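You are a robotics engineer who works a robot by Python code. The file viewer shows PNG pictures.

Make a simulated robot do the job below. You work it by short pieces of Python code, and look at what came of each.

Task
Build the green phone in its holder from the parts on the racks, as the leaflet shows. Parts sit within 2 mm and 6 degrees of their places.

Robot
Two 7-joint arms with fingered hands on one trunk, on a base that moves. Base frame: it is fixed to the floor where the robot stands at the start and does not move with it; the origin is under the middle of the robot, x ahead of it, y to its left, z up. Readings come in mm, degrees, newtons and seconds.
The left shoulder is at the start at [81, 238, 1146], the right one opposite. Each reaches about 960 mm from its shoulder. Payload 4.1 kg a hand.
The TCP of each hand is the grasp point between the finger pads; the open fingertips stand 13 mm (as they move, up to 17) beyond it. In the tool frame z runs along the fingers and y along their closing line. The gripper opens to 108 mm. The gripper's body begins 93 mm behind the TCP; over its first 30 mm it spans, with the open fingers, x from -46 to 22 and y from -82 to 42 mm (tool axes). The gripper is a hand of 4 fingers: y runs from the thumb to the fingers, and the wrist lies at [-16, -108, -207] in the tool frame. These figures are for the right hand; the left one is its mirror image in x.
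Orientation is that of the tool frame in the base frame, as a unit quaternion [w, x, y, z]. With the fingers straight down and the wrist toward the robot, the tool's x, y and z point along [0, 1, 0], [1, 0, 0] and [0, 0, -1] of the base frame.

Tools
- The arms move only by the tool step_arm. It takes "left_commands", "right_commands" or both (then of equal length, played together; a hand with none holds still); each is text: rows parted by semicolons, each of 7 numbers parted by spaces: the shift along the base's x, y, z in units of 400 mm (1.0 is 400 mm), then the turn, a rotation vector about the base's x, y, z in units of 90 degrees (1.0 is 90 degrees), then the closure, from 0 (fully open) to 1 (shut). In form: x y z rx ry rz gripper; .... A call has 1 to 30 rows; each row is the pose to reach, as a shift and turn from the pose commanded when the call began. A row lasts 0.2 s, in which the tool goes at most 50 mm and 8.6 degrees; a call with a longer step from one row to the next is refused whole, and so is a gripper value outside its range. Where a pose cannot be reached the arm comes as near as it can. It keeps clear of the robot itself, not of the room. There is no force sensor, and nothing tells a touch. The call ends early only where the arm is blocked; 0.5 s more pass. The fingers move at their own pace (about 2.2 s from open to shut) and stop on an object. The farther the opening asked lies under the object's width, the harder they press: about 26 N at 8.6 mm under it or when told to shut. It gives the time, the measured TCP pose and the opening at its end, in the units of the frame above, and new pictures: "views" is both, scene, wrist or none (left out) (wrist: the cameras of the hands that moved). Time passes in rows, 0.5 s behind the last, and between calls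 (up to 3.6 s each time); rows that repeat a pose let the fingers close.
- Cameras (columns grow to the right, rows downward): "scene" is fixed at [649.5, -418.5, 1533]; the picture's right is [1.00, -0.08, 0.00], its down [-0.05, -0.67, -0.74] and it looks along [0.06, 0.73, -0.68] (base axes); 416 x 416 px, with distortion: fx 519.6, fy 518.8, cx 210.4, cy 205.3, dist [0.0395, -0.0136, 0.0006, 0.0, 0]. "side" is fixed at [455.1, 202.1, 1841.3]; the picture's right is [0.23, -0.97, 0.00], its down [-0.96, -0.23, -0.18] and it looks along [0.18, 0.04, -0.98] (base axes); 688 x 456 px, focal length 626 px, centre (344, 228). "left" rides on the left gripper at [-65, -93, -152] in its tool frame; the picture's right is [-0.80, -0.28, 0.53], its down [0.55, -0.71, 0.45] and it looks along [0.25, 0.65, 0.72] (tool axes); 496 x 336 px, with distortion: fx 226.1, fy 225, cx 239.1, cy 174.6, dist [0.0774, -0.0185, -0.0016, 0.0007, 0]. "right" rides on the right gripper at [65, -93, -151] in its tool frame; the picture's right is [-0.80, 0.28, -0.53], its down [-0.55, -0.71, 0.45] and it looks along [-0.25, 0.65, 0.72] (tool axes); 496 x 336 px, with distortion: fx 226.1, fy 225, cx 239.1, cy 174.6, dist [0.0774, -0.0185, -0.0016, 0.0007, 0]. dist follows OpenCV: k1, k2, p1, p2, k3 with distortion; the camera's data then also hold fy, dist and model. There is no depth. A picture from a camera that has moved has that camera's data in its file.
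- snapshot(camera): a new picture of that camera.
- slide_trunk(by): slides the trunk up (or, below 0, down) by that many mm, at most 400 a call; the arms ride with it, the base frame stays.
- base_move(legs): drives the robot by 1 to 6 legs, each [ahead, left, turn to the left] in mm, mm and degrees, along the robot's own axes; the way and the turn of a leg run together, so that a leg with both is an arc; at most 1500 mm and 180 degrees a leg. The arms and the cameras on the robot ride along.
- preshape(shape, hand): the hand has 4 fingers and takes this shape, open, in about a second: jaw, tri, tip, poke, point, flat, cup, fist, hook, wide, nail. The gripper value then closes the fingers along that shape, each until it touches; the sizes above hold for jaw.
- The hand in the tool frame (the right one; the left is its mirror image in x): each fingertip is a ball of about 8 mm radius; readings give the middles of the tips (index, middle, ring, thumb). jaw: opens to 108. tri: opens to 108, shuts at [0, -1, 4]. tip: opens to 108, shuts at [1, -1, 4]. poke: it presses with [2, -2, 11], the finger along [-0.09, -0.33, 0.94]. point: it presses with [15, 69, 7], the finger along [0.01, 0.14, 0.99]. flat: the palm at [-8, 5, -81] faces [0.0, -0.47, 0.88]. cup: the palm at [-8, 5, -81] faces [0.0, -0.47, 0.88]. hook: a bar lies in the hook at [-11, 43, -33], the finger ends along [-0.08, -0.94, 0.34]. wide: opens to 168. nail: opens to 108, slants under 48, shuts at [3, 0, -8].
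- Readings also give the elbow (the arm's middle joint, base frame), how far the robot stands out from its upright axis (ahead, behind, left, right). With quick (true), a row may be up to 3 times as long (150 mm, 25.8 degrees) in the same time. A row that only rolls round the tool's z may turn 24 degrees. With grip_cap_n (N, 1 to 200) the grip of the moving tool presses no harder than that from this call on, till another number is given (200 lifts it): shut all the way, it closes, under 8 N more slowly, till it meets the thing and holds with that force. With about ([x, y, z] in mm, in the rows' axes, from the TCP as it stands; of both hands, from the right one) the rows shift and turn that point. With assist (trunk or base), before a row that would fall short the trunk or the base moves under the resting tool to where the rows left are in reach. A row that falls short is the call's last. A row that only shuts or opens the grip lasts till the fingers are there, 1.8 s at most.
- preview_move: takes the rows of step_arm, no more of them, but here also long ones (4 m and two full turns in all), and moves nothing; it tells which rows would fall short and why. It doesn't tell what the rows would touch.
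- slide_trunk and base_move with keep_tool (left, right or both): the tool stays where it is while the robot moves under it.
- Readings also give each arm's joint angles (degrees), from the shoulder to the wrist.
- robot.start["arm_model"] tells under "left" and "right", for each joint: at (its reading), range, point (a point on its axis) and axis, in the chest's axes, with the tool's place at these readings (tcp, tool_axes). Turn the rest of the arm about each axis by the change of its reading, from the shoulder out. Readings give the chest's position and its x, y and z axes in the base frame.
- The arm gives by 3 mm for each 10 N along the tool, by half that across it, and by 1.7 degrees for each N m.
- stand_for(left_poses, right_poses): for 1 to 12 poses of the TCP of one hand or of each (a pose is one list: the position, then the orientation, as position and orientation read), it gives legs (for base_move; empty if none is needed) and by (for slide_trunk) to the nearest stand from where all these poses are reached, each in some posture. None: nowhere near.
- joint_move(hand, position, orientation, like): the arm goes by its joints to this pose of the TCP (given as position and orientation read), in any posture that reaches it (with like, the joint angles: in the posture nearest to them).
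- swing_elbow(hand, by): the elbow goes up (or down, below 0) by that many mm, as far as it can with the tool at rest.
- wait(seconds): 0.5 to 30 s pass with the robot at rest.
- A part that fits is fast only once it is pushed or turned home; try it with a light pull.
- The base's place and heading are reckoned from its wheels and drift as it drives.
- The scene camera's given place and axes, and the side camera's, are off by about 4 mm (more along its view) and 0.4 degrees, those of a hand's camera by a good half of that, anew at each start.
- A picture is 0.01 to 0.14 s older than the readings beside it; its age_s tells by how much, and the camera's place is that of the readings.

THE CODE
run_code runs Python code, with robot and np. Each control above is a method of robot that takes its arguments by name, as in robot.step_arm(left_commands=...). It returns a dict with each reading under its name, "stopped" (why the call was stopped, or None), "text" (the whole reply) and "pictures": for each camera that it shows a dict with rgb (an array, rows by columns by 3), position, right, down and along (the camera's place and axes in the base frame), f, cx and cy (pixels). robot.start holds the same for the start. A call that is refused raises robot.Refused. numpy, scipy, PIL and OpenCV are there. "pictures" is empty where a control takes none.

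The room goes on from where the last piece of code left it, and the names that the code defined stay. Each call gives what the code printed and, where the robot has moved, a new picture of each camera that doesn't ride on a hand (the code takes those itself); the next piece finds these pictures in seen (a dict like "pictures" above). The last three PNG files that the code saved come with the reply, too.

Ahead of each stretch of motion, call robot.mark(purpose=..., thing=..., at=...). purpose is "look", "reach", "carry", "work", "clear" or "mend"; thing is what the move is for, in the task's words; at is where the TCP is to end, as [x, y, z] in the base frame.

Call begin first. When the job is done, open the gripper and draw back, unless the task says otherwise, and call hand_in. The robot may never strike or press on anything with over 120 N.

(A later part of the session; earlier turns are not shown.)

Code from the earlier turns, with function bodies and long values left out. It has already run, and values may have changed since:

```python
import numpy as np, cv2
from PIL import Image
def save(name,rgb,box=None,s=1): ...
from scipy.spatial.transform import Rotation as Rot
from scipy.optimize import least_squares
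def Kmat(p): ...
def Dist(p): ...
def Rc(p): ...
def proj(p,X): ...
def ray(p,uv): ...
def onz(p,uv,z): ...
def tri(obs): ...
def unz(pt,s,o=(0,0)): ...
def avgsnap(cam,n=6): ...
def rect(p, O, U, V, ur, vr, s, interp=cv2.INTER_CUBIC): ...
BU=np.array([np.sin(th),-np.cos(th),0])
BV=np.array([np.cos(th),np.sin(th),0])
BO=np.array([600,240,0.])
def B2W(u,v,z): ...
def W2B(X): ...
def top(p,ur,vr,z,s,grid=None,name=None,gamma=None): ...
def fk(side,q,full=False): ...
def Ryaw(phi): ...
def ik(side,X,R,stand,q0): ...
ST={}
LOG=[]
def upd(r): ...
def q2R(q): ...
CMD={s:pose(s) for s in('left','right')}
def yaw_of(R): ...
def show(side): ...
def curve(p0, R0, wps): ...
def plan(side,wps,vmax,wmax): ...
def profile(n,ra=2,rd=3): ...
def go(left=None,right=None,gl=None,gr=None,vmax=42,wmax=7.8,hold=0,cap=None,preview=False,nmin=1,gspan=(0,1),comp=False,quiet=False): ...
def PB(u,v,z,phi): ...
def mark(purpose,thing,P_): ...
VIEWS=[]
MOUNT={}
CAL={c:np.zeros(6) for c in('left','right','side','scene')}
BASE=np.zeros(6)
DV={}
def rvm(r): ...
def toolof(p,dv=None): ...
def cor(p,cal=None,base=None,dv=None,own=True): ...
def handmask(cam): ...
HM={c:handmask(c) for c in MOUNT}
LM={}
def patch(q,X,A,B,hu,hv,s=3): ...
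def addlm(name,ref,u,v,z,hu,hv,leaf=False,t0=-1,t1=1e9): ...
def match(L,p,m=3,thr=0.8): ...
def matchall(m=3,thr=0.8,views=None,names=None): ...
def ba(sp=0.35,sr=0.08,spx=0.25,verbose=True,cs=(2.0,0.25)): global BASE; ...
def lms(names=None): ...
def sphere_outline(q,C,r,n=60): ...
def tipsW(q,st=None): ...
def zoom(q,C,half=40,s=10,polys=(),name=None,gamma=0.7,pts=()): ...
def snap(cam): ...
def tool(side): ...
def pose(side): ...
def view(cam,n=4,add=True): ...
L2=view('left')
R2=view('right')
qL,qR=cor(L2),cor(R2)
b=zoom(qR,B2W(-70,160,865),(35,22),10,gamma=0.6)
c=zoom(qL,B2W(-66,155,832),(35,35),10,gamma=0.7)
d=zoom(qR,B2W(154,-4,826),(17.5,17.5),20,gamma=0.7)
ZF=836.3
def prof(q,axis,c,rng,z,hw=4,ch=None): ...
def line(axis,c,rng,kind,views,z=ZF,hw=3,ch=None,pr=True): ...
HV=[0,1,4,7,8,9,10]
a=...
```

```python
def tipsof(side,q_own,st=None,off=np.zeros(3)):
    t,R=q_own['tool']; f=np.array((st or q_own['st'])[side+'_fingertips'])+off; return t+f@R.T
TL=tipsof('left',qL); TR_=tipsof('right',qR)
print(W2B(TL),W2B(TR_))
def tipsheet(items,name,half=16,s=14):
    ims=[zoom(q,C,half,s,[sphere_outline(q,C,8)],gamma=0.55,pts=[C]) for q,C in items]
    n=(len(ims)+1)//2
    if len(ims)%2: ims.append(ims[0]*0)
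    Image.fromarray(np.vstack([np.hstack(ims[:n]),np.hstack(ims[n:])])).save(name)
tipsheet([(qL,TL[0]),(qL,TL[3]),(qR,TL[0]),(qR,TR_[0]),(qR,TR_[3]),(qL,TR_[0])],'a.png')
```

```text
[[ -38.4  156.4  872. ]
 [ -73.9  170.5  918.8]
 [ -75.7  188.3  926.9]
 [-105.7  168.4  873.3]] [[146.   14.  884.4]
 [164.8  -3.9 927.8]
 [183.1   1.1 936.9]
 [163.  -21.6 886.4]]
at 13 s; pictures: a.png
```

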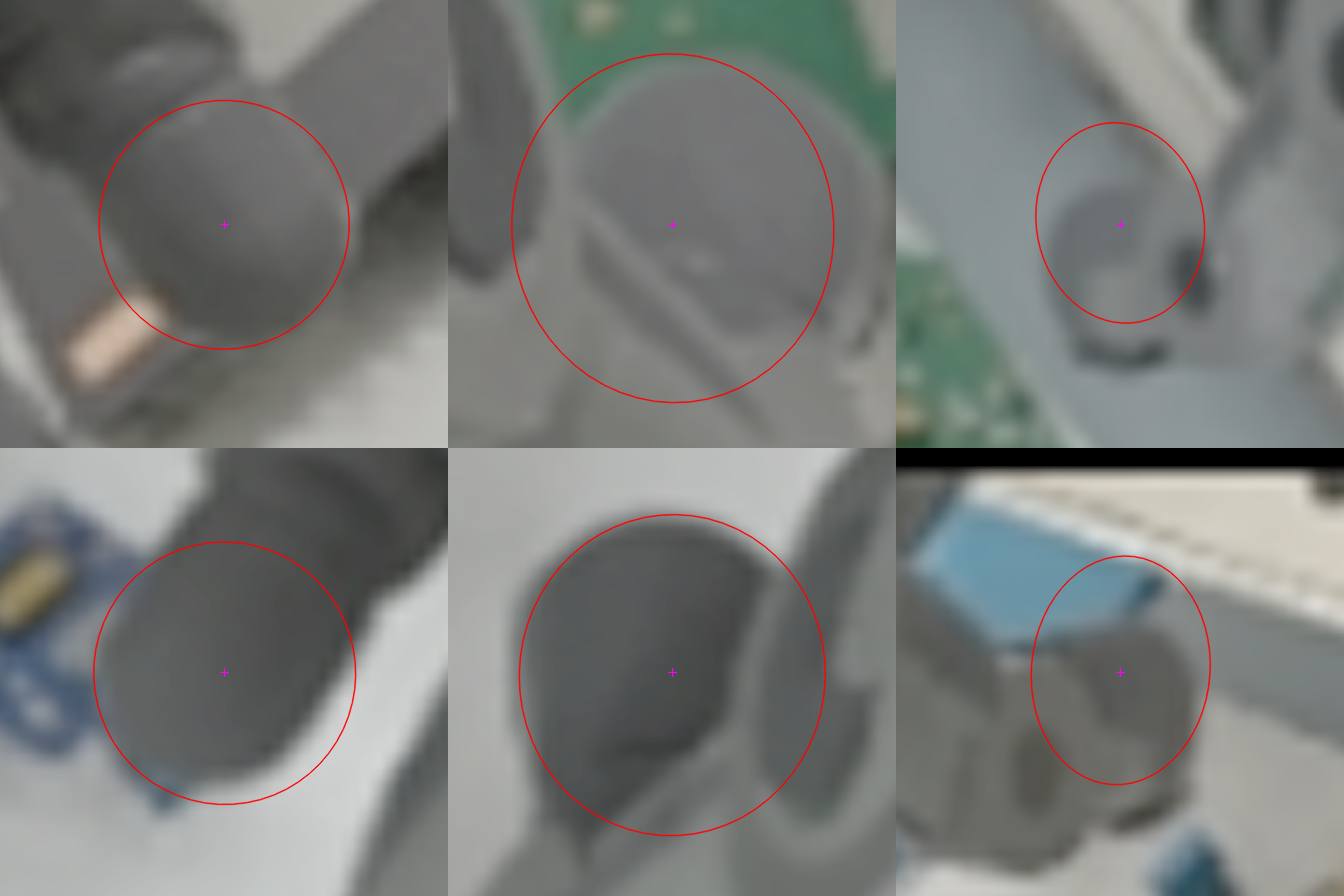

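```python
def toolview(qcam,qown,x,yr=(-45,65),zr=(-45,20),s=9,gamma=0.55):
    t,R=qown['tool']
    im=rect(qcam,t+R[:,0]*x,R[:,1],-R[:,2],yr,(-zr[1],-zr[0]),s)
    im=np.ascontiguousarray((255*(im/255.)**gamma).astype(np.uint8))
    for y in range(int(np.ceil(yr[0]/10)*10),yr[1],10):
        X=int((y-yr[0])*s); cv2.line(im,(X,0),(X,8),(255,0,0)); cv2.putText(im,str(y),(X+2,20),0,0.4,(255,0,0))
    for z in range(int(np.ceil(zr[0]/5)*5),zr[1],5):
        Y=int((z-zr[0])*s); cv2.line(im,(0,Y),(8,Y),(255,0,0)); cv2.putText(im,str(z),(10,Y+4),0,0.4,(255,0,0))
    f=qown['st'][qown['cam']+'_fingertips']
    for k in(0,3): cv2.circle(im,(int((f[k][1]-yr[0])*s),int((f[k][2]-zr[0])*s)),int(8*s),(255,0,0),1)
    return im
Image.fromarray(np.vstack([toolview(qL,qR,1.5),toolview(qR,qL,0)])).save('a.png')
for a,b in((qL,qR),(qR,qL)):
    t,R=b['tool']; print(R.T@(a['position']-t))
```

```text
[ 256.4  232.8 -138.9]
[-248.4  237.3 -163.5]
at 13 s; pictures: a.png
```

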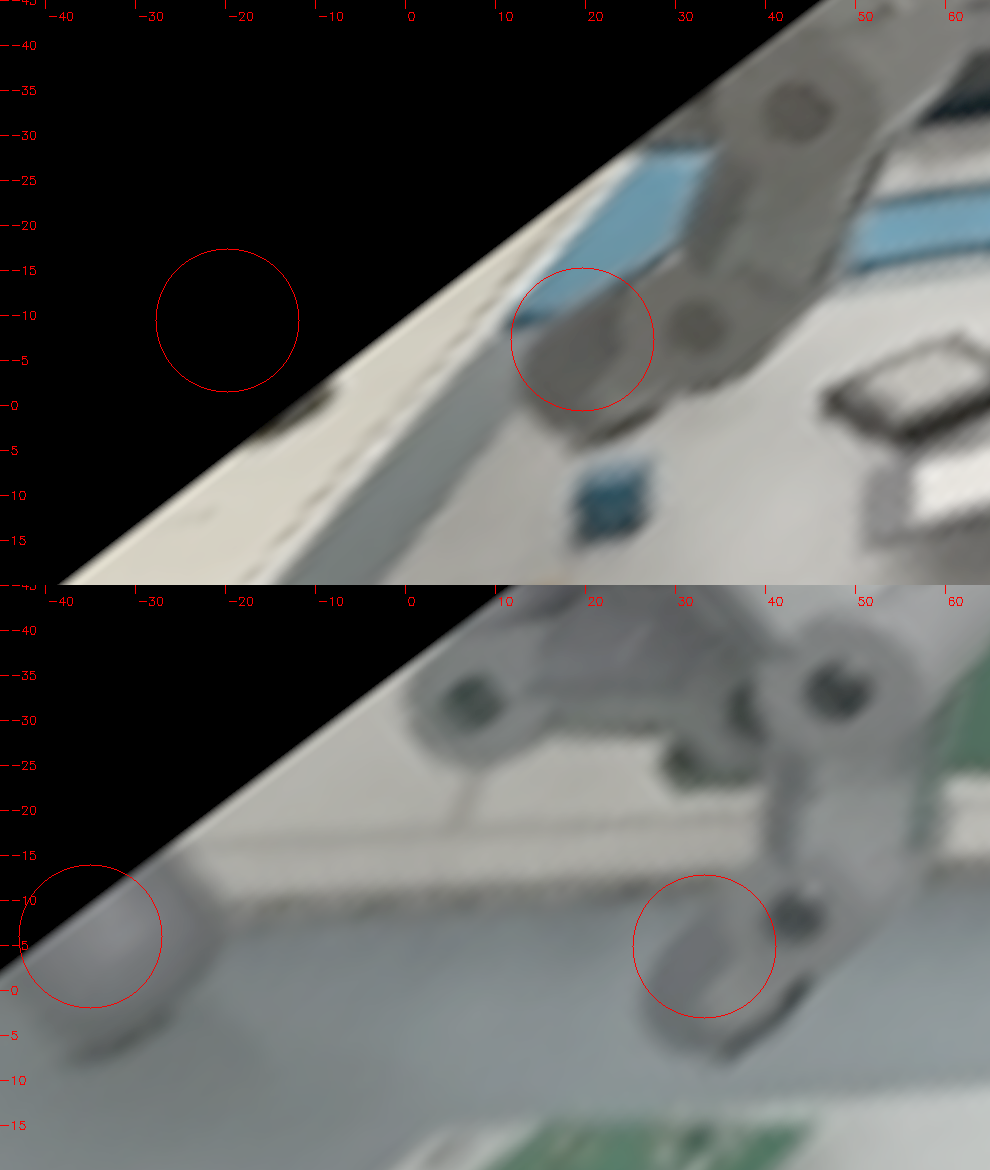

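```python
def Rpart(yaw,ru=0,rv=0):
    # part axes (x along bench u, y along bench v, z up) in the base frame
    Bm=np.array([BU,BV,[0,0,1.]]).T
    return Bm@Rot.from_rotvec(np.radians([ru,rv,0])).as_matrix()@Rot.from_euler('z',yaw,degrees=True).as_matrix()
def place(ps,pts): return B2W(*ps[:3])+np.array(pts,float)@Rpart(*ps[3:6]).T
def rectp(w,h,cx=0,cy=0): return [(cx-w/2,cy-h/2),(cx+w/2,cy-h/2),(cx+w/2,cy+h/2),(cx-w/2,cy+h/2)]
def circp(r,cx=0,cy=0,n=16): return [(cx+r*np.cos(a),cy+r*np.sin(a)) for a in np.arange(n)*2*np.pi/n]
def wire(ps,model):
    out=[]
    for poly,z0,z1 in model:
        out.append((place(ps,[(x,y,z1) for x,y in poly]),(255,0,0)))
        if z1-z0>0.8: out.append((place(ps,[(x,y,z0) for x,y in poly]),(255,255,0)))
    return out
def samples(q,ps,model,step=1.0,marg=1.0):
    # silhouette samples of each prism, in part coordinates
    R=Rpart(*ps[3:6]); C=R.T@(q['position']-B2W(*ps[:3])); S=[]
    for k,(poly,z0,z1) in enumerate(model):
        poly=np.array(poly,float)
        for j in range(len(poly)):
            a,b=poly[j],poly[(j+1)%len(poly)]; L=np.linalg.norm(b-a); d=(b-a)/L; n=np.array([d[1],-d[0]])
            z=z0 if (C[:2]-a)@n>0 else z1
            m=min(marg,L/2-1e-3) if len(poly)<12 else L/2-1e-3
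            for t in np.linspace(m,L-m,max(1,int((L-2*m)/step)+1)): S.append((k,j,t/L,z==z0))
    return S
def spts(S,model):
    A=[];D=[]
    for k,j,f,low in S:
        poly,z0,z1=model[k]; a,b=np.array(poly[j]),np.array(poly[(j+1)%len(poly)]); p=a+(b-a)*f; d=(b-a)/np.linalg.norm(b-a)
        A.append([p[0],p[1],z0 if low else z1]); D.append([d[0],d[1],0])
    return np.array(A),np.array(D)
def fingermask(q,uv,extra):
    bad=np.zeros(len(uv),bool)
    for C,r in extra:
        o=proj(q,sphere_outline(q,C,r,24)).astype(np.float32)
        bad|=np.array([cv2.pointPolygonTest(o,(float(a),float(b)),False)>=0 for a,b in uv])
    return bad
def fit(qs,ps,mfun,dims=(),free=(0,1,2,3),rng=2.0,occ=(),prior=None,its=3,thr=4,step=1.0,pr=True,hm=False,dsig=1.0):
    ps=np.array(list(ps)+[0]*(6-len(ps)),float); dims=np.array(dims,float); free=list(free); p0=ps.copy(); d0=dims.copy()
    prior=np.array(prior if prior is not None else [3,3,3,10,10,10],float)
    for it in range(its):
        model=mfun(*dims); data=[]
        for q in qs:
            S=samples(q,ps,model,step); A,D=spts(S,model)
            uv=proj(q,place(ps,A)); tg=proj(q,place(ps,A+0.1*D))-uv; tg/=np.linalg.norm(tg,axis=1,keepdims=True); n=np.c_[tg[:,1],-tg[:,0]]
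            r_=rng if it==0 else max(1.0,rng*0.6)
            ts=np.arange(-r_-0.5,r_+0.51,0.125); img=q['rgb'].astype(np.float32); I=0
            for o in(-0.6,0,0.6):
                xy=(uv[:,None]+n[:,None]*ts[None,:,None]+tg[:,None]*o).astype(np.float32)
                I=I+cv2.remap(img,xy[...,0],xy[...,1],cv2.INTER_CUBIC,borderMode=cv2.BORDER_REPLICATE)/3
            G=np.linalg.norm(I[:,8:]-I[:,:-8],axis=2)/1.732; tt=ts[4:-4]; j=G.argmax(1); g=G.max(1)
            ok=(g>thr)&(j>0)&(j<len(tt)-1)&(uv[:,0]>2)&(uv[:,1]>2)&(uv[:,0]<img.shape[1]-3)&(uv[:,1]<img.shape[0]-3)
            ok&=~fingermask(q,uv,occ)
            if hm and q['cam'] in HM: ok&=cv2.remap(HM[q['cam']],uv[None,:,0].astype(np.float32),uv[None,:,1].astype(np.float32),cv2.INTER_NEAREST)[0]==0
            if ok.sum(): data.append((q,[s for s,o in zip(S,ok) if o],uv[ok]+n[ok]*tt[j[ok]][:,None],n[ok],np.minimum(1,g[ok]/15)))
        def res(x,raw=False):
            p=ps.copy(); p[free]=x[:len(free)]; m=mfun(*x[len(free):]); r=[]
            for q,S,e,n,w in data: r.append(((proj(q,place(p,spts(S,m)[0]))-e)*n).sum(1)*(1 if raw else w/0.3))
            if raw: return r
            return np.r_[np.concatenate(r),(p-p0)[free]/prior[free],(x[len(free):]-d0)/dsig]
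        sol=least_squares(res,np.r_[ps[free],dims],loss='soft_l1',f_scale=1.0,diff_step=None,x_scale=1.0)
        ps[free]=sol.x[:len(free)]; dims=sol.x[len(free):]
    if pr:
        sd=np.sqrt(np.diag(np.linalg.pinv(sol.jac.T@sol.jac)))
        print('pose',ps.round(2).tolist(),'dims',dims.round(2).tolist(),'sd',sd.round(2).tolist(),'| n,med px',[(d[0].get('id'),len(r),round(float(np.median(np.abs(r))),2)) for d,r in zip(data,res(sol.x,True))])
    return ps,dims
def sheet(qs,ps,model,name,half=16,s=14,cols=3,gamma=0.7,extra=()):
    ims=[zoom(q,B2W(*ps[:3]),half,s,wire(ps,model)+list(extra),gamma=gamma) for q in qs]
    while len(ims)%cols: ims.append(ims[0]*0)
    Image.fromarray(np.vstack([np.hstack(ims[i:i+cols]) for i in range(0,len(ims),cols)])).save(name)
CV=lambda *ids:[cor(VIEWS[i]) for i in ids]
mred=lambda w,h,t:[(rectp(w,h),-t,0)]
pr_,dr_=fit(CV(10,1,5,8,3),[153.8,-4,825.5,24],mred,(9,12.5,3.5),occ=[(B2W(144,-7,827),5.5)])
sheet(CV(10,1,5,8,3,9),pr_,mred(*dr_),'a.png')
def mboard(w=44.8,h=64,n1=11,m1=14.5,n2=27.2,m2=15,t=1.2,hs=1.5):
    x0,x1,y0,y1=-w/2,w/2,-h/2,h/2
    return [([(x0+n2,y0),(x1,y0),(x1,y1),(x0+n1,y1),(x0+n1,y1-m1),(x0,y1-m1),(x0,y0+m2),(x0+n2,y0+m2)],-t,0)]
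pb_,db_=fit(CV(9,10,0,1,7,8),[-70.4,157.2,832,-7],mboard,(44.8,64,11,14.5,27.2,15,1.2),occ=[(TL[3],10)])
sheet(CV(9,10,1,7),pb_,mboard(*db_),'b.png',half=40,s=8,cols=2)
```

```text
pose [153.9, -3.67, 825.96, 25.66, 0.0, 0.0] dims [9.04, 12.41, 3.45] sd [0.06, 0.07, 0.24, 0.77, 0.15, 0.15, 0.39] | n,med px [(10, 33, 0.16), (1, 30, 0.21), (5, 34, 0.08), (8, 33, 0.08), (3, 37, 0.1)]
pose [-70.47, 157.56, 832.16, -7.0, 0.0, 0.0] dims [45.19, 64.44, 11.0, 14.34, 27.8, 15.01, 1.04] sd [0.03, 0.04, 0.07, 0.08, 0.08, 0.1, 0.11, 0.12, 0.1, 0.08, 0.14] | n,med px [(9, 165, 0.16), (10, 189, 0.29), (0, 185, 0.17), (1, 202, 0.18), (7, 195, 0.07), (8, 194, 0.17)]
at 13 s; pictures: a.png, b.png
```

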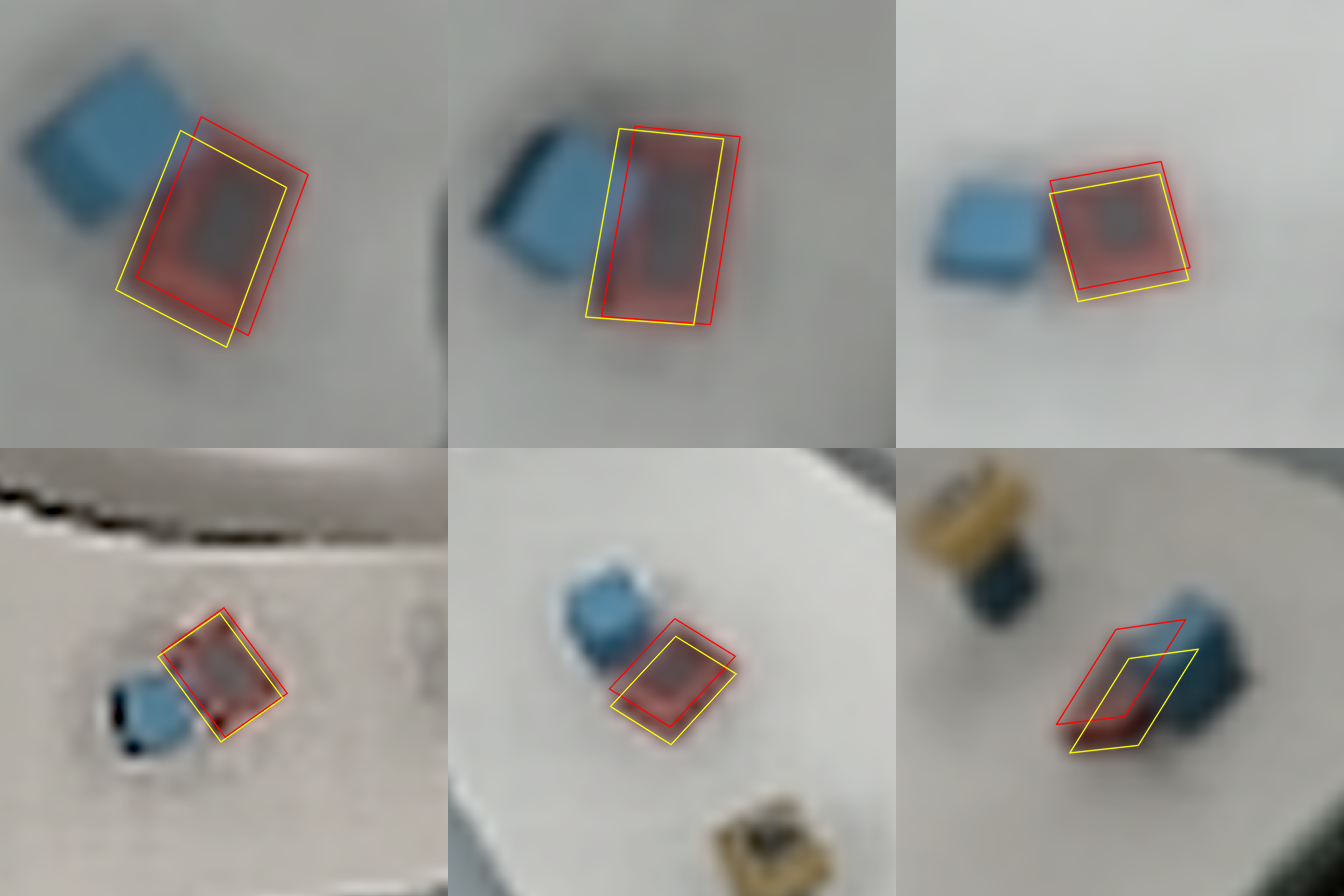

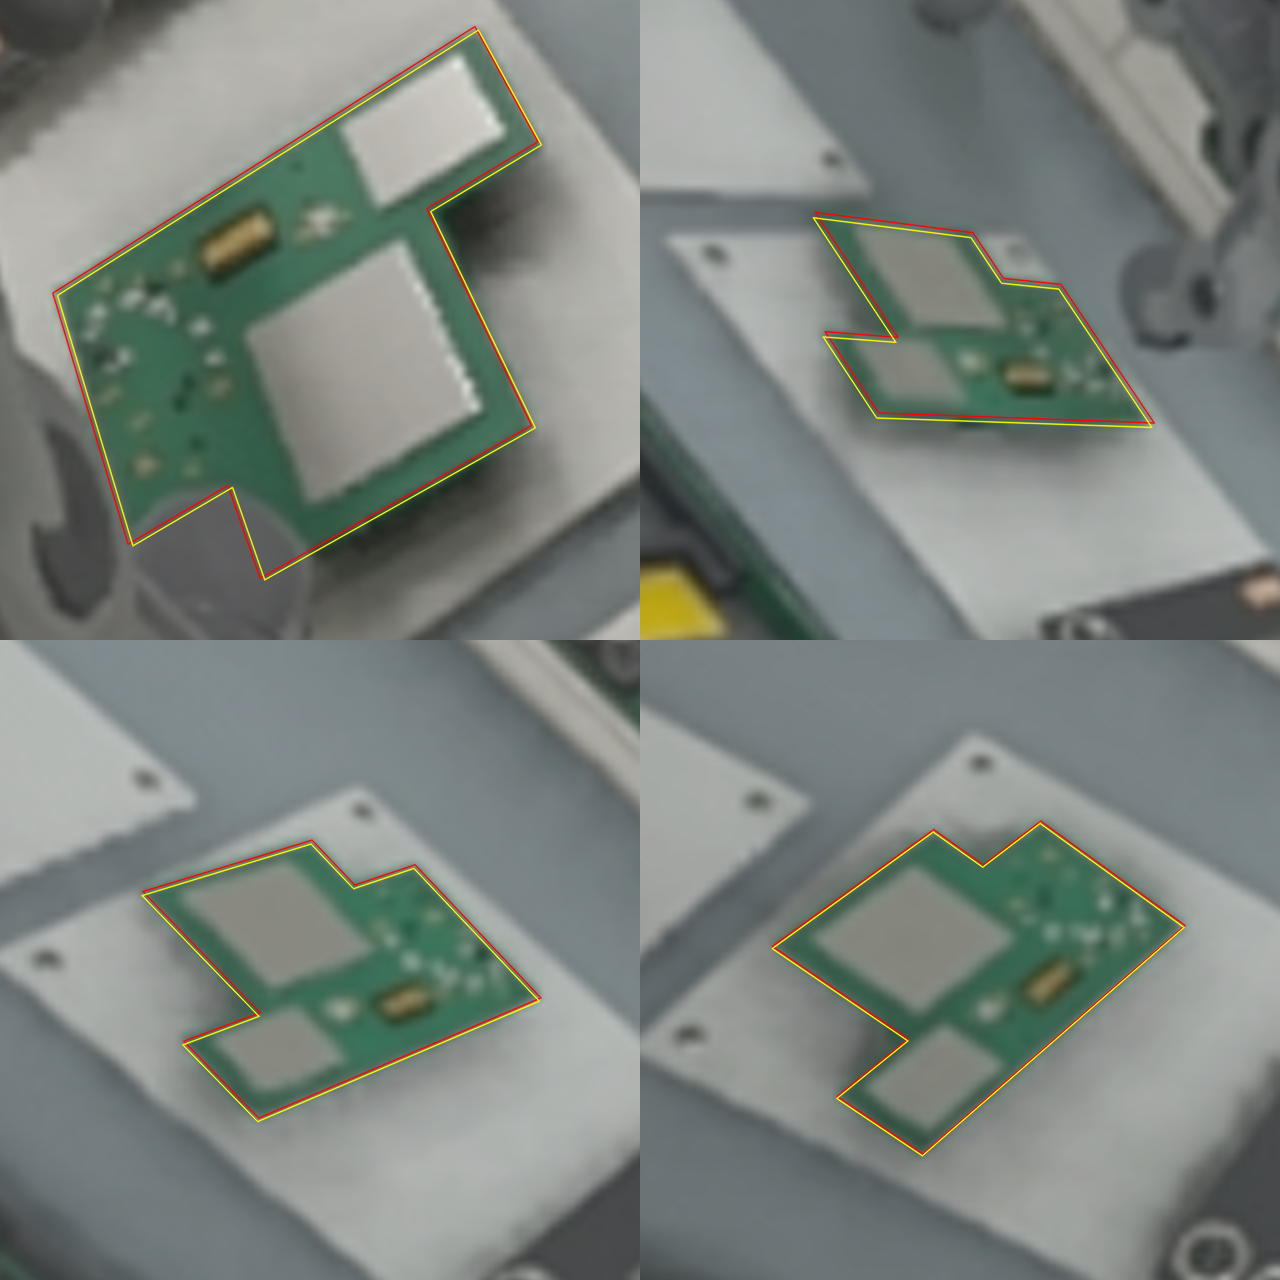

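```python
def grip_pose(u,v,z,phi,off=(0,0)):
    R=Ryaw(phi); return (B2W(u,v,z)-R[:,0]*off[0]-R[:,1]*off[1],R)
gb=place(pb_,[(0,2.5,0)])[0]; gbB=W2B(gb); print(gbB)
Gr=grip_pose(153.9,-3.67,828.5,25.7,(2.0,0))
mark('reach','red front camera',Gr)
go(right=[Gr],left=[grip_pose(gbB[0],gbB[1],846,-97,(1.0,-0.8))],comp=True,vmax=15)
L3=view('left');R3=view('right'); qL,qR=cor(L3),cor(R3)
TL=tipsof('left',qL); TR_=tipsof('right',qR)
a=zoom(qR,B2W(*pr_[:3]),32,11,wire(pr_,mred(*dr_))+[sphere_outline(qR,TR_[k],8) for k in(0,3)])
b=zoom(qL,B2W(*pr_[:3]),32,11,wire(pr_,mred(*dr_))+[sphere_outline(qL,TR_[k],8) for k in(0,3)])
Image.fromarray(np.hstack([a,b])).save('a.png')
Image.fromarray(np.vstack([toolview(qL,qR,1.5),toolview(qR,qL,0)])).save('b.png')
```

```text
[-70.2 160.  832.2]
6 rows; t 14.5
left B [-68.71, 157.15, 847.42] yaw -97.14 tilt(u,v) -0.25 -0.30 | meas-cmd [-3.9, -2.63, 1.12] [-0.16, 0.17, -0.23] open 53.8 tips [-0.1, 33.3, -4.8] [3.5, -35.0, -5.9] q [57.0, 33.0, -39.0, 84.0, 90.0, -82.0, -48.0]
right B [155.22, -1.19, 831.18] yaw 25.56 tilt(u,v) -0.15 0.06 | meas-cmd [-2.06, 0.09, 1.29] [0.07, -0.07, -0.36] open 22.3 tips [1.5, 19.7, -7.3] [0.3, -19.7, -9.4] q [63.0, 64.0, -68.0, 124.0, -130.0, 62.0, -124.0]
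at 14 s; pictures: scene, side, a.png, b.png
```

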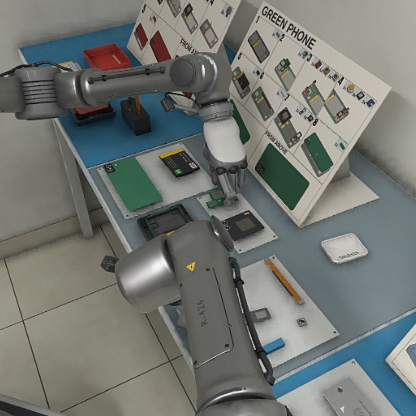

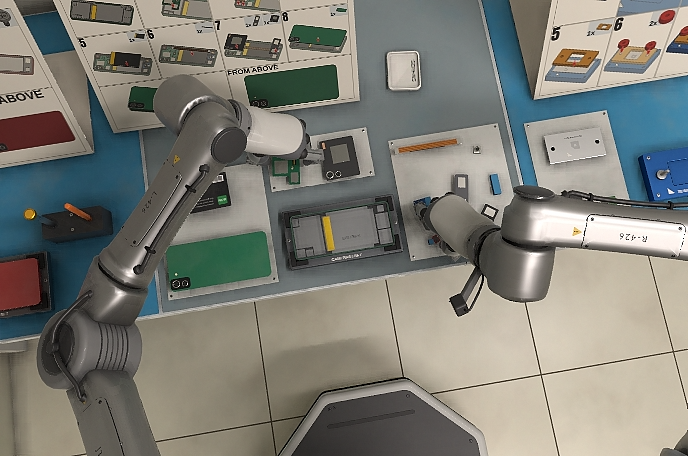

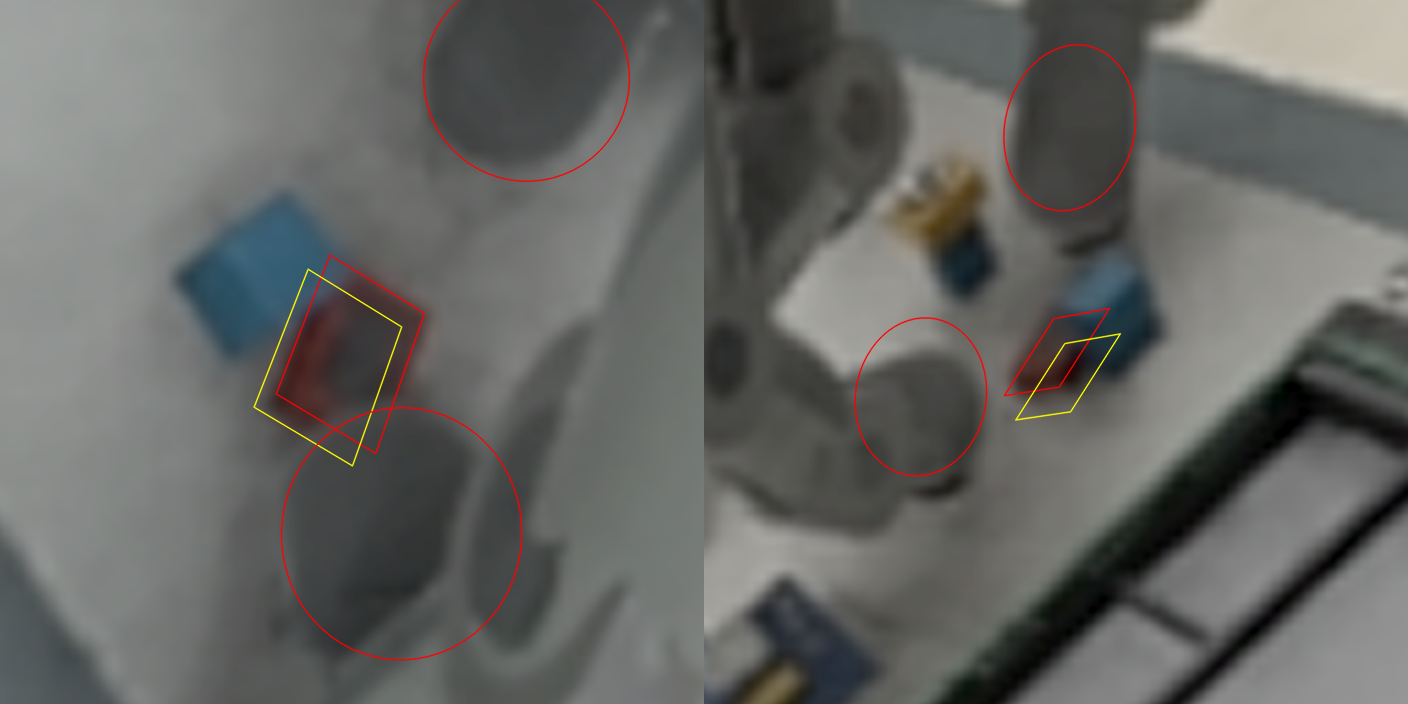

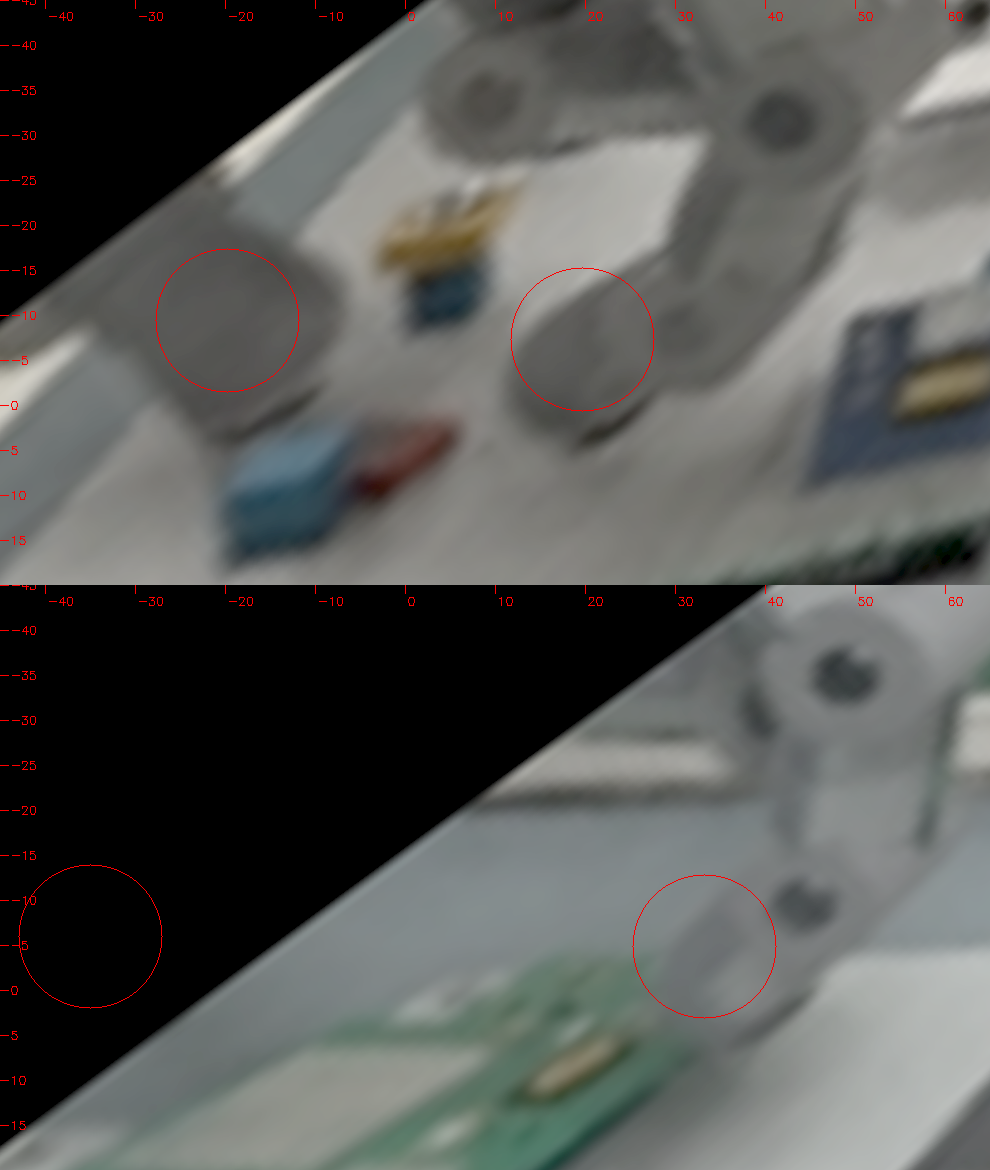

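```python
show('left');show('right')
L3b=view('left');R3b=view('right')
print(np.abs(L3b['rgb'].astype(float)-L3['rgb']).mean(), W2B(L3b['position'])-W2B(L3['position']))
matchall(m=4,thr=0.72,views=[L3,R3,L3b,R3b]); ba(sp=0.5,sr=0.1,spx=0.1)
for i in (9,10,11,12,13,14):
    q=cor(VIEWS[i]); print(i,[(n,(proj(q,L['X'])[0]-L['obs'][i][0]).round(1).tolist()) for n,L in LM.items() if i in L['obs']])
```

```text
left B [-68.71, 157.15, 847.42] yaw -97.14 tilt(u,v) -0.25 -0.30 | meas-cmd [-3.9, -2.63, 1.12] [-0.16, 0.17, -0.23] open 53.8 tips [-0.1, 33.3, -4.8] [3.5, -35.0, -5.9] q [57.0, 33.0, -39.0, 84.0, 90.0, -82.0, -48.0]
right B [155.22, -1.19, 831.18] yaw 25.56 tilt(u,v) -0.15 0.06 | meas-cmd [-2.06, 0.09, 1.29] [0.07, -0.07, -0.36] open 22.3 tips [1.5, 19.7, -7.3] [0.3, -19.7, -9.4] q [63.0, 64.0, -68.0, 124.0, -130.0, 62.0, -124.0]
8.168958813364055 [0. 0. 0.]
left [-1.39, -2.11, 1.12, 0.32, 0.2, -0.09] [0.57, 0.55, 1.11, 0.07, 0.07, 0.11]
right [1.87, -0.11, -1.59, -0.26, -0.01, -0.17] [0.54, 0.52, 1.11, 0.07, 0.08, 0.11]
side [0.11, -1.12, -3.38, 0.08, 0.07, 0.23] [1.89, 1.58, 1.64, 0.09, 0.11, 0.1]
scene [-0.57, 4.26, -0.59, -0.16, 0.85, -0.0] [1.79, 1.3, 1.97, 0.09, 0.1, 0.1]
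base [-0.1, -0.69, 0.09, 0.03, -0.01, 0.07]
view 0 left 16 rms 0.10 med 0.09 [-0.11, -0.19, 0.08, -0.09, 0.02, 0.03]
view 1 right 18 rms 0.11 med 0.11 [0.3, 0.44, -0.52, 0.0, -0.09, -0.06]
view 2 side 28 rms 0.06 med 0.07 
view 3 scene 18 rms 0.13 med 0.08 
view 4 left 22 rms 0.07 med 0.08 [0.03, 0.07, 0.03, 0.07, 0.01, -0.01]
view 5 right 8 rms 0.04 med 0.05 [-0.03, -0.09, 0.05, 0.04, -0.01, 0.04]
view 6 left 12 rms 0.05 med 0.05 [0.1, 0.01, 0.15, -0.01, -0.08, -0.01]
view 7 right 14 rms 0.07 med 0.05 [0.4, -0.06, -0.55, 0.04, -0.1, 0.1]
view 8 side 28 rms 0.06 med 0.07 
view 9 left 6 rms 0.14 med 0.19 [-0.35, -0.42, 0.65, -0.09, 0.02, -0.05]
view 10 right 11 rms 0.15 med 0.16 [-0.42, -0.53, 1.15, 0.05, 0.01, -0.14]
view 11 left 6 rms 0.24 med 0.12 [0.19, 0.34, -0.5, 0.12, -0.05, 0.03]
view 12 right 11 rms 0.15 med 0.08 [-0.14, 0.04, -0.02, -0.08, 0.05, 0.04]
view 13 left 6 rms 0.24 med 0.12 [0.19, 0.34, -0.5, 0.12, -0.04, 0.03]
view 14 right 11 rms 0.15 med 0.08 [-0.15, 0.04, -0.01, -0.08, 0.05, 0.04]
9 [('m3', [0.2, -0.1]), ('r2', [0.1, -0.0]), ('tapeN', [-0.2, 0.1]), ('ribA', [0.2, -0.0]), ('sh2', [-0.3, 0.0]), ('lab', [-0.0, -0.0])]
10 [('m3', [0.2, 0.0]), ('m4', [0.0, 0.2]), ('r3', [0.2, -0.0]), ('l2', [0.2, -0.0]), ('tapeF', [0.2, -0.1]), ('tapeN', [-0.3, 0.0]), ('txtL', [-0.1, 0.0]), ('ribB', [-0.0, -0.1]), ('sh1', [0.0, 0.1]), ('sh2', [-0.4, -0.3]), ('pad', [-0.0, -0.1])]
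11 [('m3', [0.1, -0.1]), ('tapeF', [0.7, 0.2]), ('tapeN', [-0.1, 0.0]), ('ribA', [-0.0, -0.0]), ('ribB', [0.0, -0.0]), ('sh2', [-0.3, 0.1])]
12 [('m3', [0.4, -0.1]), ('m4', [-0.0, -0.1]), ('r3', [0.1, 0.0]), ('tapeF', [0.2, -0.1]), ('tapeN', [-0.4, -0.1]), ('txtL', [0.0, 0.1]), ('txtR', [0.0, -0.0]), ('ribB', [-0.0, 0.0]), ('sh1', [-0.1, 0.0]), ('sh2', [-0.1, 0.1]), ('pad', [-0.1, 0.0])]
13 [('m3', [0.1, -0.1]), ('tapeF', [0.7, 0.2]), ('tapeN', [-0.1, 0.0]), ('ribA', [-0.0, -0.0]), ('ribB', [0.0, -0.0]), ('sh2', [-0.3, 0.1])]
14 [('m3', [0.4, -0.1]), ('m4', [-0.0, -0.1]), ('r3', [0.1, 0.0]), ('tapeF', [0.2, -0.1]), ('tapeN', [-0.4, -0.1]), ('txtL', [0.0, 0.1]), ('txtR', [0.0, 0.0]), ('ribB', [-0.0, 0.0]), ('sh1', [-0.1, 0.0]), ('sh2', [-0.1, 0.1]), ('pad', [-0.1, 0.0])]
at 14 s; pictures: none, as the robot has not moved
```

```python
from scipy.ndimage import gaussian_filter1d
del VIEWS[13:]; 
for L in LM.values():
    for i in(13,14): L['obs'].pop(i,None)
for i in(13,14): DV.pop(i,None)
LN={}
def addln(name,axis,c,rng,zh,zv,face,kind,grp=0,t0=-1,t1=1e9,seg=18,sz=1.0):
    LN[name]=dict(axis=axis,x=np.array([c,zh,zv],float),x0=np.array([c,zh,zv],float),rng=rng,face=face,kind=kind,grp=grp,t0=t0,t1=t1,seg=seg,obs={},sz=sz)
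for nm,(u0,u1,v0,v1) in dict(m=(-101.3,73.7,119.2,204.2),r=(106.2,296.5,-32,177),l=(-291.5,-111.7,-32,176)).items():
    addln(nm+'L','u',u0,(v0+10,v1-10),822.2,821.5,-1,'+',seg=30); addln(nm+'R','u',u1,(v0+10,v1-10),822.2,821.5,1,'-',seg=30)
    addln(nm+'N','v',v0,(u0+10,u1-10),822.2,821.5,-1,'+',seg=30); addln(nm+'F','v',v1,(u0+10,u1-10),822.2,821.5,1,'-',seg=30)
addln('tapeR','u',-12.5,(7,58),836.3,836.3,0,'y-',1)
for nm,a in dict(redR=('u',-64.05,(53.5,62)),camM=('u',-59.8,(3,9)),goldR=('u',-47.3,(3,9)),redN=('v',51.25,(-71,-66)),silF=('v',14.2,(-70,-62.5)),spkF=('v',25.3,(64,79)),motN=('v',53,(68,76))).items(): addln(nm,*a,836.45,836.45,0,'dark',1)
addln('batR','u',60.6,(6,50),836.55,836.55,0,'dark',1,seg=14)
addln('brdR','u',-28.3,(5,60),837.5,836.2,-1,'-',1)
addln('linF','v',64.9,(-60,-31),840,836.2,-1,'-',1,seg=14)
YAW=np.zeros(2); BIAS={c:0.0 for c in CAL}
def lnpts(L,x,yaw,ls,C,dc=0):
    k=0 if L['axis']=='u' else 1
    z=x[2] if L['face']*(C[k]-x[0])>0 else x[1]
    ls=np.asarray(ls,float); cc=x[0]+dc+0*ls; ls=ls+0*cc
    u,v=(cc,ls) if k==0 else (ls,cc); a=np.radians(yaw); v=v-32
    return BO+(u*np.cos(a)-v*np.sin(a))[...,None]*BU+(u*np.sin(a)+v*np.cos(a)+32)[...,None]*BV+np.array([0,0,z])
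def inview(q,X):
    Y=(np.atleast_2d(X)-q['position'])@Rc(q).T
    return (Y[:,2]>40)&(np.hypot(Y[:,0],Y[:,1])<1.45*Y[:,2])
def measln(L,p,rpx=1.5,q=None):
    q=q or cor(p); C=W2B(q['position']); a,b=L['rng']; n=max(1,int(round((b-a)/L['seg']))); out=[]
    img=q['rgb'].astype(np.float32); g=img.mean(2) if L['kind'][0]!='y' else (img[...,0]+img[...,1])/2-img[...,2]
    H,W=g.shape; ts=np.arange(-rpx-1.5,rpx+1.51,0.1)
    for j in range(n):
        ls=np.linspace(a+(b-a)*j/n,a+(b-a)*(j+1)/n,25); X=lnpts(L,L['x'],YAW[L['grp']],ls,C)
        if not inview(q,X).all(): continue
        uv=proj(q,X); tg=np.gradient(uv,axis=0); tg/=np.linalg.norm(tg,axis=1,keepdims=True); nn=np.c_[tg[:,1],-tg[:,0]]
        d=proj(q,lnpts(L,L['x'],YAW[L['grp']],ls,C,0.1))-uv; nn*=np.sign((d*nn).sum(1))[:,None]
        if np.linalg.norm(uv[0]-uv[-1])<3: continue
        xy=(uv[:,None]+nn[:,None]*ts[None,:,None]).astype(np.float32)
        if xy[...,0].min()<1 or xy[...,0].max()>W-2 or xy[...,1].min()<1 or xy[...,1].max()>H-2: continue
        if q['cam'] in HM and cv2.remap(HM[q['cam']],xy[...,0],xy[...,1],cv2.INTER_NEAREST).any() and not p.get('nomask'): continue
        I=gaussian_filter1d(cv2.remap(g,xy[...,0],xy[...,1],cv2.INTER_CUBIC),4,axis=1,mode='nearest'); ps=[]
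        for sub in(I,I[:12],I[13:]):
            f=sub.mean(0)
            s=(f[20:]+f[:-20])/2-f[10:-10] if L['kind']=='dark' else (f[15:-5]-f[5:-15])*(1 if L['kind'][-1]=='+' else -1)
            k=s.argmax()
            if k in(0,len(s)-1) or s[k]<(2.5 if L['kind']=='dark' else 6): break
            ps.append(ts[10+k]+0.1*0.5*(s[k-1]-s[k+1])/(s[k-1]-2*s[k]+s[k+1]-1e-9))
        if len(ps)==3 and abs(ps[1]-ps[2])<0.45: out.append((ls[12],uv[12]+nn[12]*ps[0],nn[12]))
    return out
def matchln(views=None,rpx=1.5):
    for p in(views or VIEWS):
        q=cor(p)
        for L in LN.values():
            L['obs'].pop(p['id'],None)
            if L['t0']<=p['t']<=L['t1']:
                o=measln(L,p,rpx,q)
                if o: L['obs'][p['id']]=o
def viewres(i,q,LX,NX,yaw,bias):
    r=[];own=[]
    ks=[(n,L['obs'][i][0]) for n,L in LM.items() if i in L['obs'] and n in LX]
    if ks:
        r.append((proj(q,np.array([LX[n] for n,_ in ks]))-np.array([u for _,u in ks])).ravel()); own+=[('p',n) for n,_ in ks for _2 in(0,1)]
    C=W2B(q['position']); X=[];E=[];Nn=[];sg=[]
    for n,L in LN.items():
        if i in L['obs']:
            o=L['obs'][i]; X.append(lnpts(L,NX[n],yaw[L['grp']],[a[0] for a in o],C)); E+=[a[1] for a in o]; Nn+=[a[2] for a in o]; own+=[('l',n)]*len(o); sg+=[{'+':-1,'-':1}.get(L['kind'],0)]*len(o)
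    if X: r.append(((proj(q,np.vstack(X))-np.array(E))*np.array(Nn)).sum(1)+bias*np.array(sg))
    return (np.concatenate(r) if r else np.zeros(0)),own
SP,SR=0.7,0.13
def wts(r,own,soft=False):
    s=np.array([0.15 if o[0]=='p' else 0.1 for o in own]); return 1/s/np.sqrt(1+(r/(s*(8 if soft else 1.5)))**2)
def ba2(its=5,nshow=99):
    global BASE,YAW
    pn=[n for n,L in LM.items() if len(L['obs'])>=2]; ln=list(LN); cams=list(CAL); vids=[p['id'] for p in VIEWS if p['cam'] in MOUNT]
    ix={}; x=[]; x0=[]; sg=[]
    def add(k,val,pr,s): ix[k]=list(range(len(x),len(x)+len(val))); x.extend(val); x0.extend(pr); sg.extend(s)
    for c in cams: add(('c',c),CAL[c],[0]*6,[2]*3+[.25]*3 if c in MOUNT else [5,5,6,.4,.4,.4]); add(('b',c),[BIAS[c]],[0],[.2])
    add('base',BASE,[0]*6,[3,3,.5,.05,.05,.3]); add('yaw',YAW,[0,0],[1,1])
    for i in vids: add(('v',i),DV.get(i,np.zeros(6)),[0]*6,[SP]*3+[SR]*3)
    for n in pn: add(('p',n),LM[n]['X'],LM[n]['X'],[10]*3)
    for n in ln: add(('l',n),LN[n]['x'],LN[n]['x0'],[3,1.5,1.5])
    x=np.array(x,float); x0=np.array(x0,float); sg=np.array(sg,float); N=len(x)
    def f(p,y):
        i=p['id']; q=cor(p,y[ix[('c',p['cam'])]],y[ix['base']],y[ix[('v',i)]] if i in vids else np.zeros(6))
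        return viewres(i,q,{n:y[ix[('p',n)]] for n in pn},{n:y[ix[('l',n)]] for n in ln},y[ix['yaw']],y[ix[('b',p['cam'])]][0])
    for it in range(its):
        H=np.diag(1/sg**2); g=(x-x0)/sg**2; RES={}
        for p in VIEWS:
            r,own=f(p,x)
            if not len(r): continue
            RES[p['id']]=(r,own); J=np.zeros((len(r),N))
            for j in ix[('c',p['cam'])]+ix[('b',p['cam'])]+ix['yaw']+(ix[('v',p['id'])] if p['id'] in vids else [])+(ix['base'] if p.get('pre') else []):
                y=x.copy(); y[j]+=1e-3; J[:,j]=(f(p,y)[0]-r)/1e-3
            for d in range(3):
                y=x.copy()
                for o in set(own): y[ix[o][d]]+=1e-3
                J[np.arange(len(r)),[ix[o][d] for o in own]]=(f(p,y)[0]-r)/1e-3
            w=wts(r,own,it==0 and its>3); Jw=J*w[:,None]; H+=Jw.T@Jw; g+=Jw.T@(r*w)
        x=x-np.linalg.solve(H,g)
    C=np.sqrt(np.diag(np.linalg.inv(H)))
    for c in cams: CAL[c]=x[ix[('c',c)]]; BIAS[c]=x[ix[('b',c)]][0]
    BASE=x[ix['base']]; YAW=x[ix['yaw']]
    for i in vids: DV[i]=x[ix[('v',i)]]
    for n in pn: LM[n]['X']=x[ix[('p',n)]]; LM[n]['sd']=C[ix[('p',n)]]
    for n in ln: LN[n]['x']=x[ix[('l',n)]]
    if nshow:
        for c in cams: print(c,CAL[c].round(2).tolist(),C[ix[('c',c)]].round(2).tolist(),'bias %.2f'%BIAS[c])
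        print('yaw',YAW.round(2).tolist())
        for i in sorted(RES)[-nshow:]:
            r,own=RES[i]; isl=np.array([o[0]=='l' for o in own])
            print('view',i,VIEWS[i]['cam'],'pts',(~isl).sum()//2,'%.2f'%np.median(np.abs(r[~isl])),'ln',isl.sum(),'%.2f'%np.median(np.abs(r[isl])),DV[i].round(2).tolist() if i in DV else '')
# leaflet patches
for k,(u,v) in enumerate([(255,75),(290,80),(262,22),(375,60),(375,20),(250,130),(300,125),(335,130),(390,120),(330,165),(225,165),(140,130),(185,125),(65,40),(170,30),(395,165),(260,215),(355,215),(345,255),(255,255)]):
    addlm('lf%d'%k,VIEWS[7],u,v,0,15,14,leaf=True)
matchall(m=6,thr=0.8,names=[n for n in LM if n.startswith('lf')])
matchln(rpx=2.0); ba2(nshow=0); matchall(m=2.5,thr=0.8); matchln(rpx=1.2); ba2()
for n,L in LN.items(): print(n,L['x'].round(2).tolist(),sum(len(o) for o in L['obs'].values()),end=' | ')
```

```text
left [-1.18, -1.5, 0.98, 0.3, 0.17, -0.06] [0.56, 0.58, 0.6, 0.07, 0.07, 0.11] bias -0.00
right [1.45, 0.18, -1.44, -0.33, -0.0, -0.14] [0.56, 0.57, 0.57, 0.07, 0.07, 0.11] bias 0.01
side [-1.41, 0.54, -3.21, -0.01, -0.04, 0.18] [1.28, 1.06, 1.52, 0.05, 0.07, 0.1] bias -0.02
scene [1.08, 4.99, 1.5, -0.26, 0.99, -0.05] [1.47, 1.25, 1.27, 0.05, 0.05, 0.1] bias -0.06
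yaw [0.14, 0.08]
view 0 left pts 20 0.06 ln 54 0.05 [-0.3, 0.12, -0.03, -0.09, -0.02, 0.0]
view 1 right pts 28 0.04 ln 45 0.04 [0.38, 0.37, -0.19, -0.03, 0.02, -0.06]
view 2 side pts 42 0.03 ln 70 0.03 
view 3 scene pts 35 0.04 ln 54 0.04 
view 4 left pts 34 0.04 ln 64 0.05 [0.06, 0.09, -0.19, 0.0, 0.0, -0.03]
view 5 right pts 8 0.05 ln 28 0.03 [-0.09, -0.09, 0.58, -0.01, 0.0, 0.05]
view 6 left pts 20 0.03 ln 20 0.02 [0.27, -0.12, -0.35, -0.05, -0.07, -0.02]
view 7 right pts 33 0.04 ln 40 0.04 [0.66, 0.28, -0.17, -0.01, 0.01, 0.08]
view 8 side pts 42 0.03 ln 64 0.04 
view 9 left pts 5 0.12 ln 45 0.05 [-0.27, -0.4, 0.88, 0.05, -0.03, -0.03]
view 10 right pts 16 0.04 ln 39 0.07 [-0.62, -0.72, 0.74, 0.11, -0.05, -0.1]
view 11 left pts 4 0.07 ln 39 0.05 [0.25, 0.51, -0.45, 0.18, -0.12, 0.09]
view 12 right pts 13 0.05 ln 33 0.04 [-0.28, 0.01, -0.78, 0.02, -0.02, 0.05]
mL [-100.72, 822.2, 821.93] 17 | mR [74.25, 821.88, 821.8] 20 | mN [119.61, 822.2, 821.61] 55 | mF [205.41, 822.3, 821.5] 41 | rL [106.86, 823.04, 821.73] 46 | rR [296.12, 823.46, 821.28] 38 | rN [-32.65, 820.71, 820.63] 40 | rF [175.04, 822.75, 821.5] 38 | lL [-291.29, 821.91, 821.44] 14 | lR [-111.21, 821.43, 821.66] 54 | lN [-30.73, 822.2, 821.21] 23 | lF [175.44, 822.37, 821.5] 28 | tapeR [-13.11, 835.79, 836.3] 30 | redR [-63.76, 836.78, 836.45] 11 | camM [-59.91, 836.6, 836.45] 9 | goldR [-47.35, 836.72, 836.45] 10 | redN [51.1, 836.75, 836.45] 9 | silF [14.22, 836.51, 836.45] 10 | spkF [25.09, 836.55, 836.45] 10 | motN [52.81, 836.07, 836.45] 11 | batR [60.71, 836.48, 836.55] 29 | brdR [-28.2, 836.62, 836.34] 30 | linF [64.89, 840.64, 836.04] 22 |
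at 14 s; pictures: none, as the robot has not moved
```

```python
def pnp(p,pr=True):
    i=p['id']; DV[i]=np.zeros(6)
    for rp,m,soft in((2.2,3,True),(1.0,2,False)):
        matchall(m=m,thr=0.8,views=[p]); matchln([p],rp)
        LX={n:L['X'] for n,L in LM.items() if 'sd' in L}; NX={n:L['x'] for n,L in LN.items()}; sg=np.array([SP]*3+[SR]*3); x=DV[i].copy()
        f=lambda x:viewres(i,cor(p,dv=x),LX,NX,YAW,BIAS[p['cam']])
        for it in range(6):
            r,own=f(x); J=np.array([(f(x+1e-3*e)[0]-r)/1e-3 for e in np.eye(6)]).T; w=wts(r,own,soft and it<2); Jw=J*w[:,None]
            H=Jw.T@Jw+np.diag(1/sg**2); x=x-np.linalg.solve(H,Jw.T@(r*w)+x/sg**2)
        DV[i]=x
    Cv=np.linalg.inv(H); t0=toolof(p,x)[0]; Jt=np.array([(W2B(toolof(p,x+1e-3*e)[0])-W2B(t0))/1e-3 for e in np.eye(6)]).T
    if pr: print('pnp',i,p['cam'],len(r),'med %.2f'%np.median(np.abs(r)),'dv',x.round(2).tolist(),'sd',np.sqrt(np.diag(Jt@Cv@Jt.T)).round(2).tolist())
    return cor(p)
def desc(t,R):
    tilt=np.degrees(Rot.from_matrix(R@Ryaw(yaw_of(R)).T).as_rotvec())
    return '%s yaw %.2f tilt %.2f %.2f'%(W2B(t).round(2).tolist(),yaw_of(R),tilt@BU,tilt@BV)
for k,(iL,iR) in enumerate([(0,1),(9,10),(11,12)]):
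    for s,i in(('left',iL),('right',iR)):
        t,R=cor(VIEWS[i])['tool']; c,Rcm=LOG[k][1][s]
        print(s,desc(t,R),'| true-cmd',(W2B(t)-W2B(c)).round(2).tolist(),np.degrees(Rot.from_matrix(R@Rcm.T).as_rotvec()).round(2).tolist(),'| reading-true',(W2B(LOG[k][0][s+'_position'])-W2B(t)).round(2).tolist())
x=DV[11].copy(); pnp(VIEWS[11]); pnp(VIEWS[12]);
```

```text
left [-202.6, 68.02, 990.46] yaw -50.00 tilt -0.10 -0.03 | true-cmd [-2.6, -1.98, 0.46] [-0.06, 0.08, -0.0] | reading-true [0.34, 0.35, 0.84]
right [107.45, 38.35, 959.5] yaw 10.00 tilt 0.15 -0.15 | true-cmd [-2.55, -1.65, -0.5] [-0.08, -0.19, 0.0] | reading-true [-0.23, 0.01, -0.8]
left [-71.34, 160.24, 868.1] yaw -97.11 tilt 0.15 0.19 | true-cmd [-4.48, -1.18, 0.54] [0.27, 0.04, -0.12] | reading-true [0.69, -1.4, -0.1]
right [155.53, -4.09, 877.73] yaw 23.62 tilt 0.16 0.17 | true-cmd [-1.22, -2.19, -0.55] [0.18, -0.29, -0.32] | reading-true [-1.43, -0.38, -0.43]
left [-69.28, 157.97, 846.86] yaw -97.05 tilt -0.07 -0.18 | true-cmd [-4.46, -1.8, 0.55] [0.02, 0.05, -0.14] | reading-true [1.95, -0.01, -0.96]
right [155.05, -1.43, 830.42] yaw 25.61 tilt -0.13 0.07 | true-cmd [-2.24, -0.15, 0.53] [0.09, -0.09, -0.31] | reading-true [-0.49, -0.19, 0.98]
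pnp 11 left 47 med 0.06 dv [0.25, 0.51, -0.46, 0.17, -0.12, 0.09] sd [0.05, 0.04, 0.12]
pnp 12 right 59 med 0.04 dv [-0.28, 0.0, -0.78, 0.02, -0.02, 0.05] sd [0.05, 0.08, 0.13]
at 14 s; pictures: none, as the robot has not moved
```

```python
Q={'left':cor(VIEWS[11]),'right':cor(VIEWS[12])}
def pose(side): return Q[side]['tool']
def look(*sides,pr=False):
    for s in sides:
        Q[s]=pnp(view(s),pr); t,R=Q[s]['tool']; c,Rcm=CMD[s]
        print('#%d'%Q[s]['id'],s,desc(t,R),'| true-cmd',(W2B(t)-W2B(c)).round(2).tolist(),np.degrees(Rot.from_matrix(R@Rcm.T).as_rotvec()).round(2).tolist(),'open',ST[s+'_opening'],ST[s+'_fingertips'][0],ST[s+'_fingertips'][3],'t',ST['clock'])
def mv(left=None,right=None,both=False,**kw):
    kw.setdefault('comp',True)
    r=go(left=left,right=right,quiet=True,**kw)
    look(*[s for s,w,g in(('left',left,kw.get('gl')),('right',right,kw.get('gr'))) if both or w is not None or g is not None])
    return r
Gr=grip_pose(153.9,-3.67,824.6,25.7,(2.0,0)); print(W2B(Gr[0]))
mark('reach','red front camera',Gr)
mv(right=[Gr],vmax=4,both=True)
def redpics():
    qL,qR=Q['left'],Q['right']; TR_=tipsof('right',qR)
    a=zoom(qR,B2W(*pr_[:3]),32,11,wire(pr_,mred(*dr_))+[sphere_outline(qR,TR_[k],8) for k in(0,3)],gamma=0.55)
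    b=zoom(qL,B2W(*pr_[:3]),32,11,wire(pr_,mred(*dr_))+[sphere_outline(qL,TR_[k],8) for k in(0,3)],gamma=0.55)
    Image.fromarray(np.hstack([a,b])).save('a.png')
redpics()
```

```text
[155.7  -2.8 824.6]
#13 left [-69.42, 157.58, 847.08] yaw -97.05 tilt -0.02 -0.20 | true-cmd [-4.6, -2.2, 0.77] [0.03, 0.01, -0.14] open 53.8 [-0.1, 33.3, -4.8] [3.5, -35.0, -5.9] t 15.5
#14 right [155.28, -2.83, 826.15] yaw 25.59 tilt 0.11 0.14 | true-cmd [-2.65, -0.18, 2.08] [0.26, -0.13, -0.42] open 23.6 [1.8, 20.3, -8.5] [0.3, -19.7, -9.4] t 15.5
at 16 s; pictures: scene, side, a.png
```

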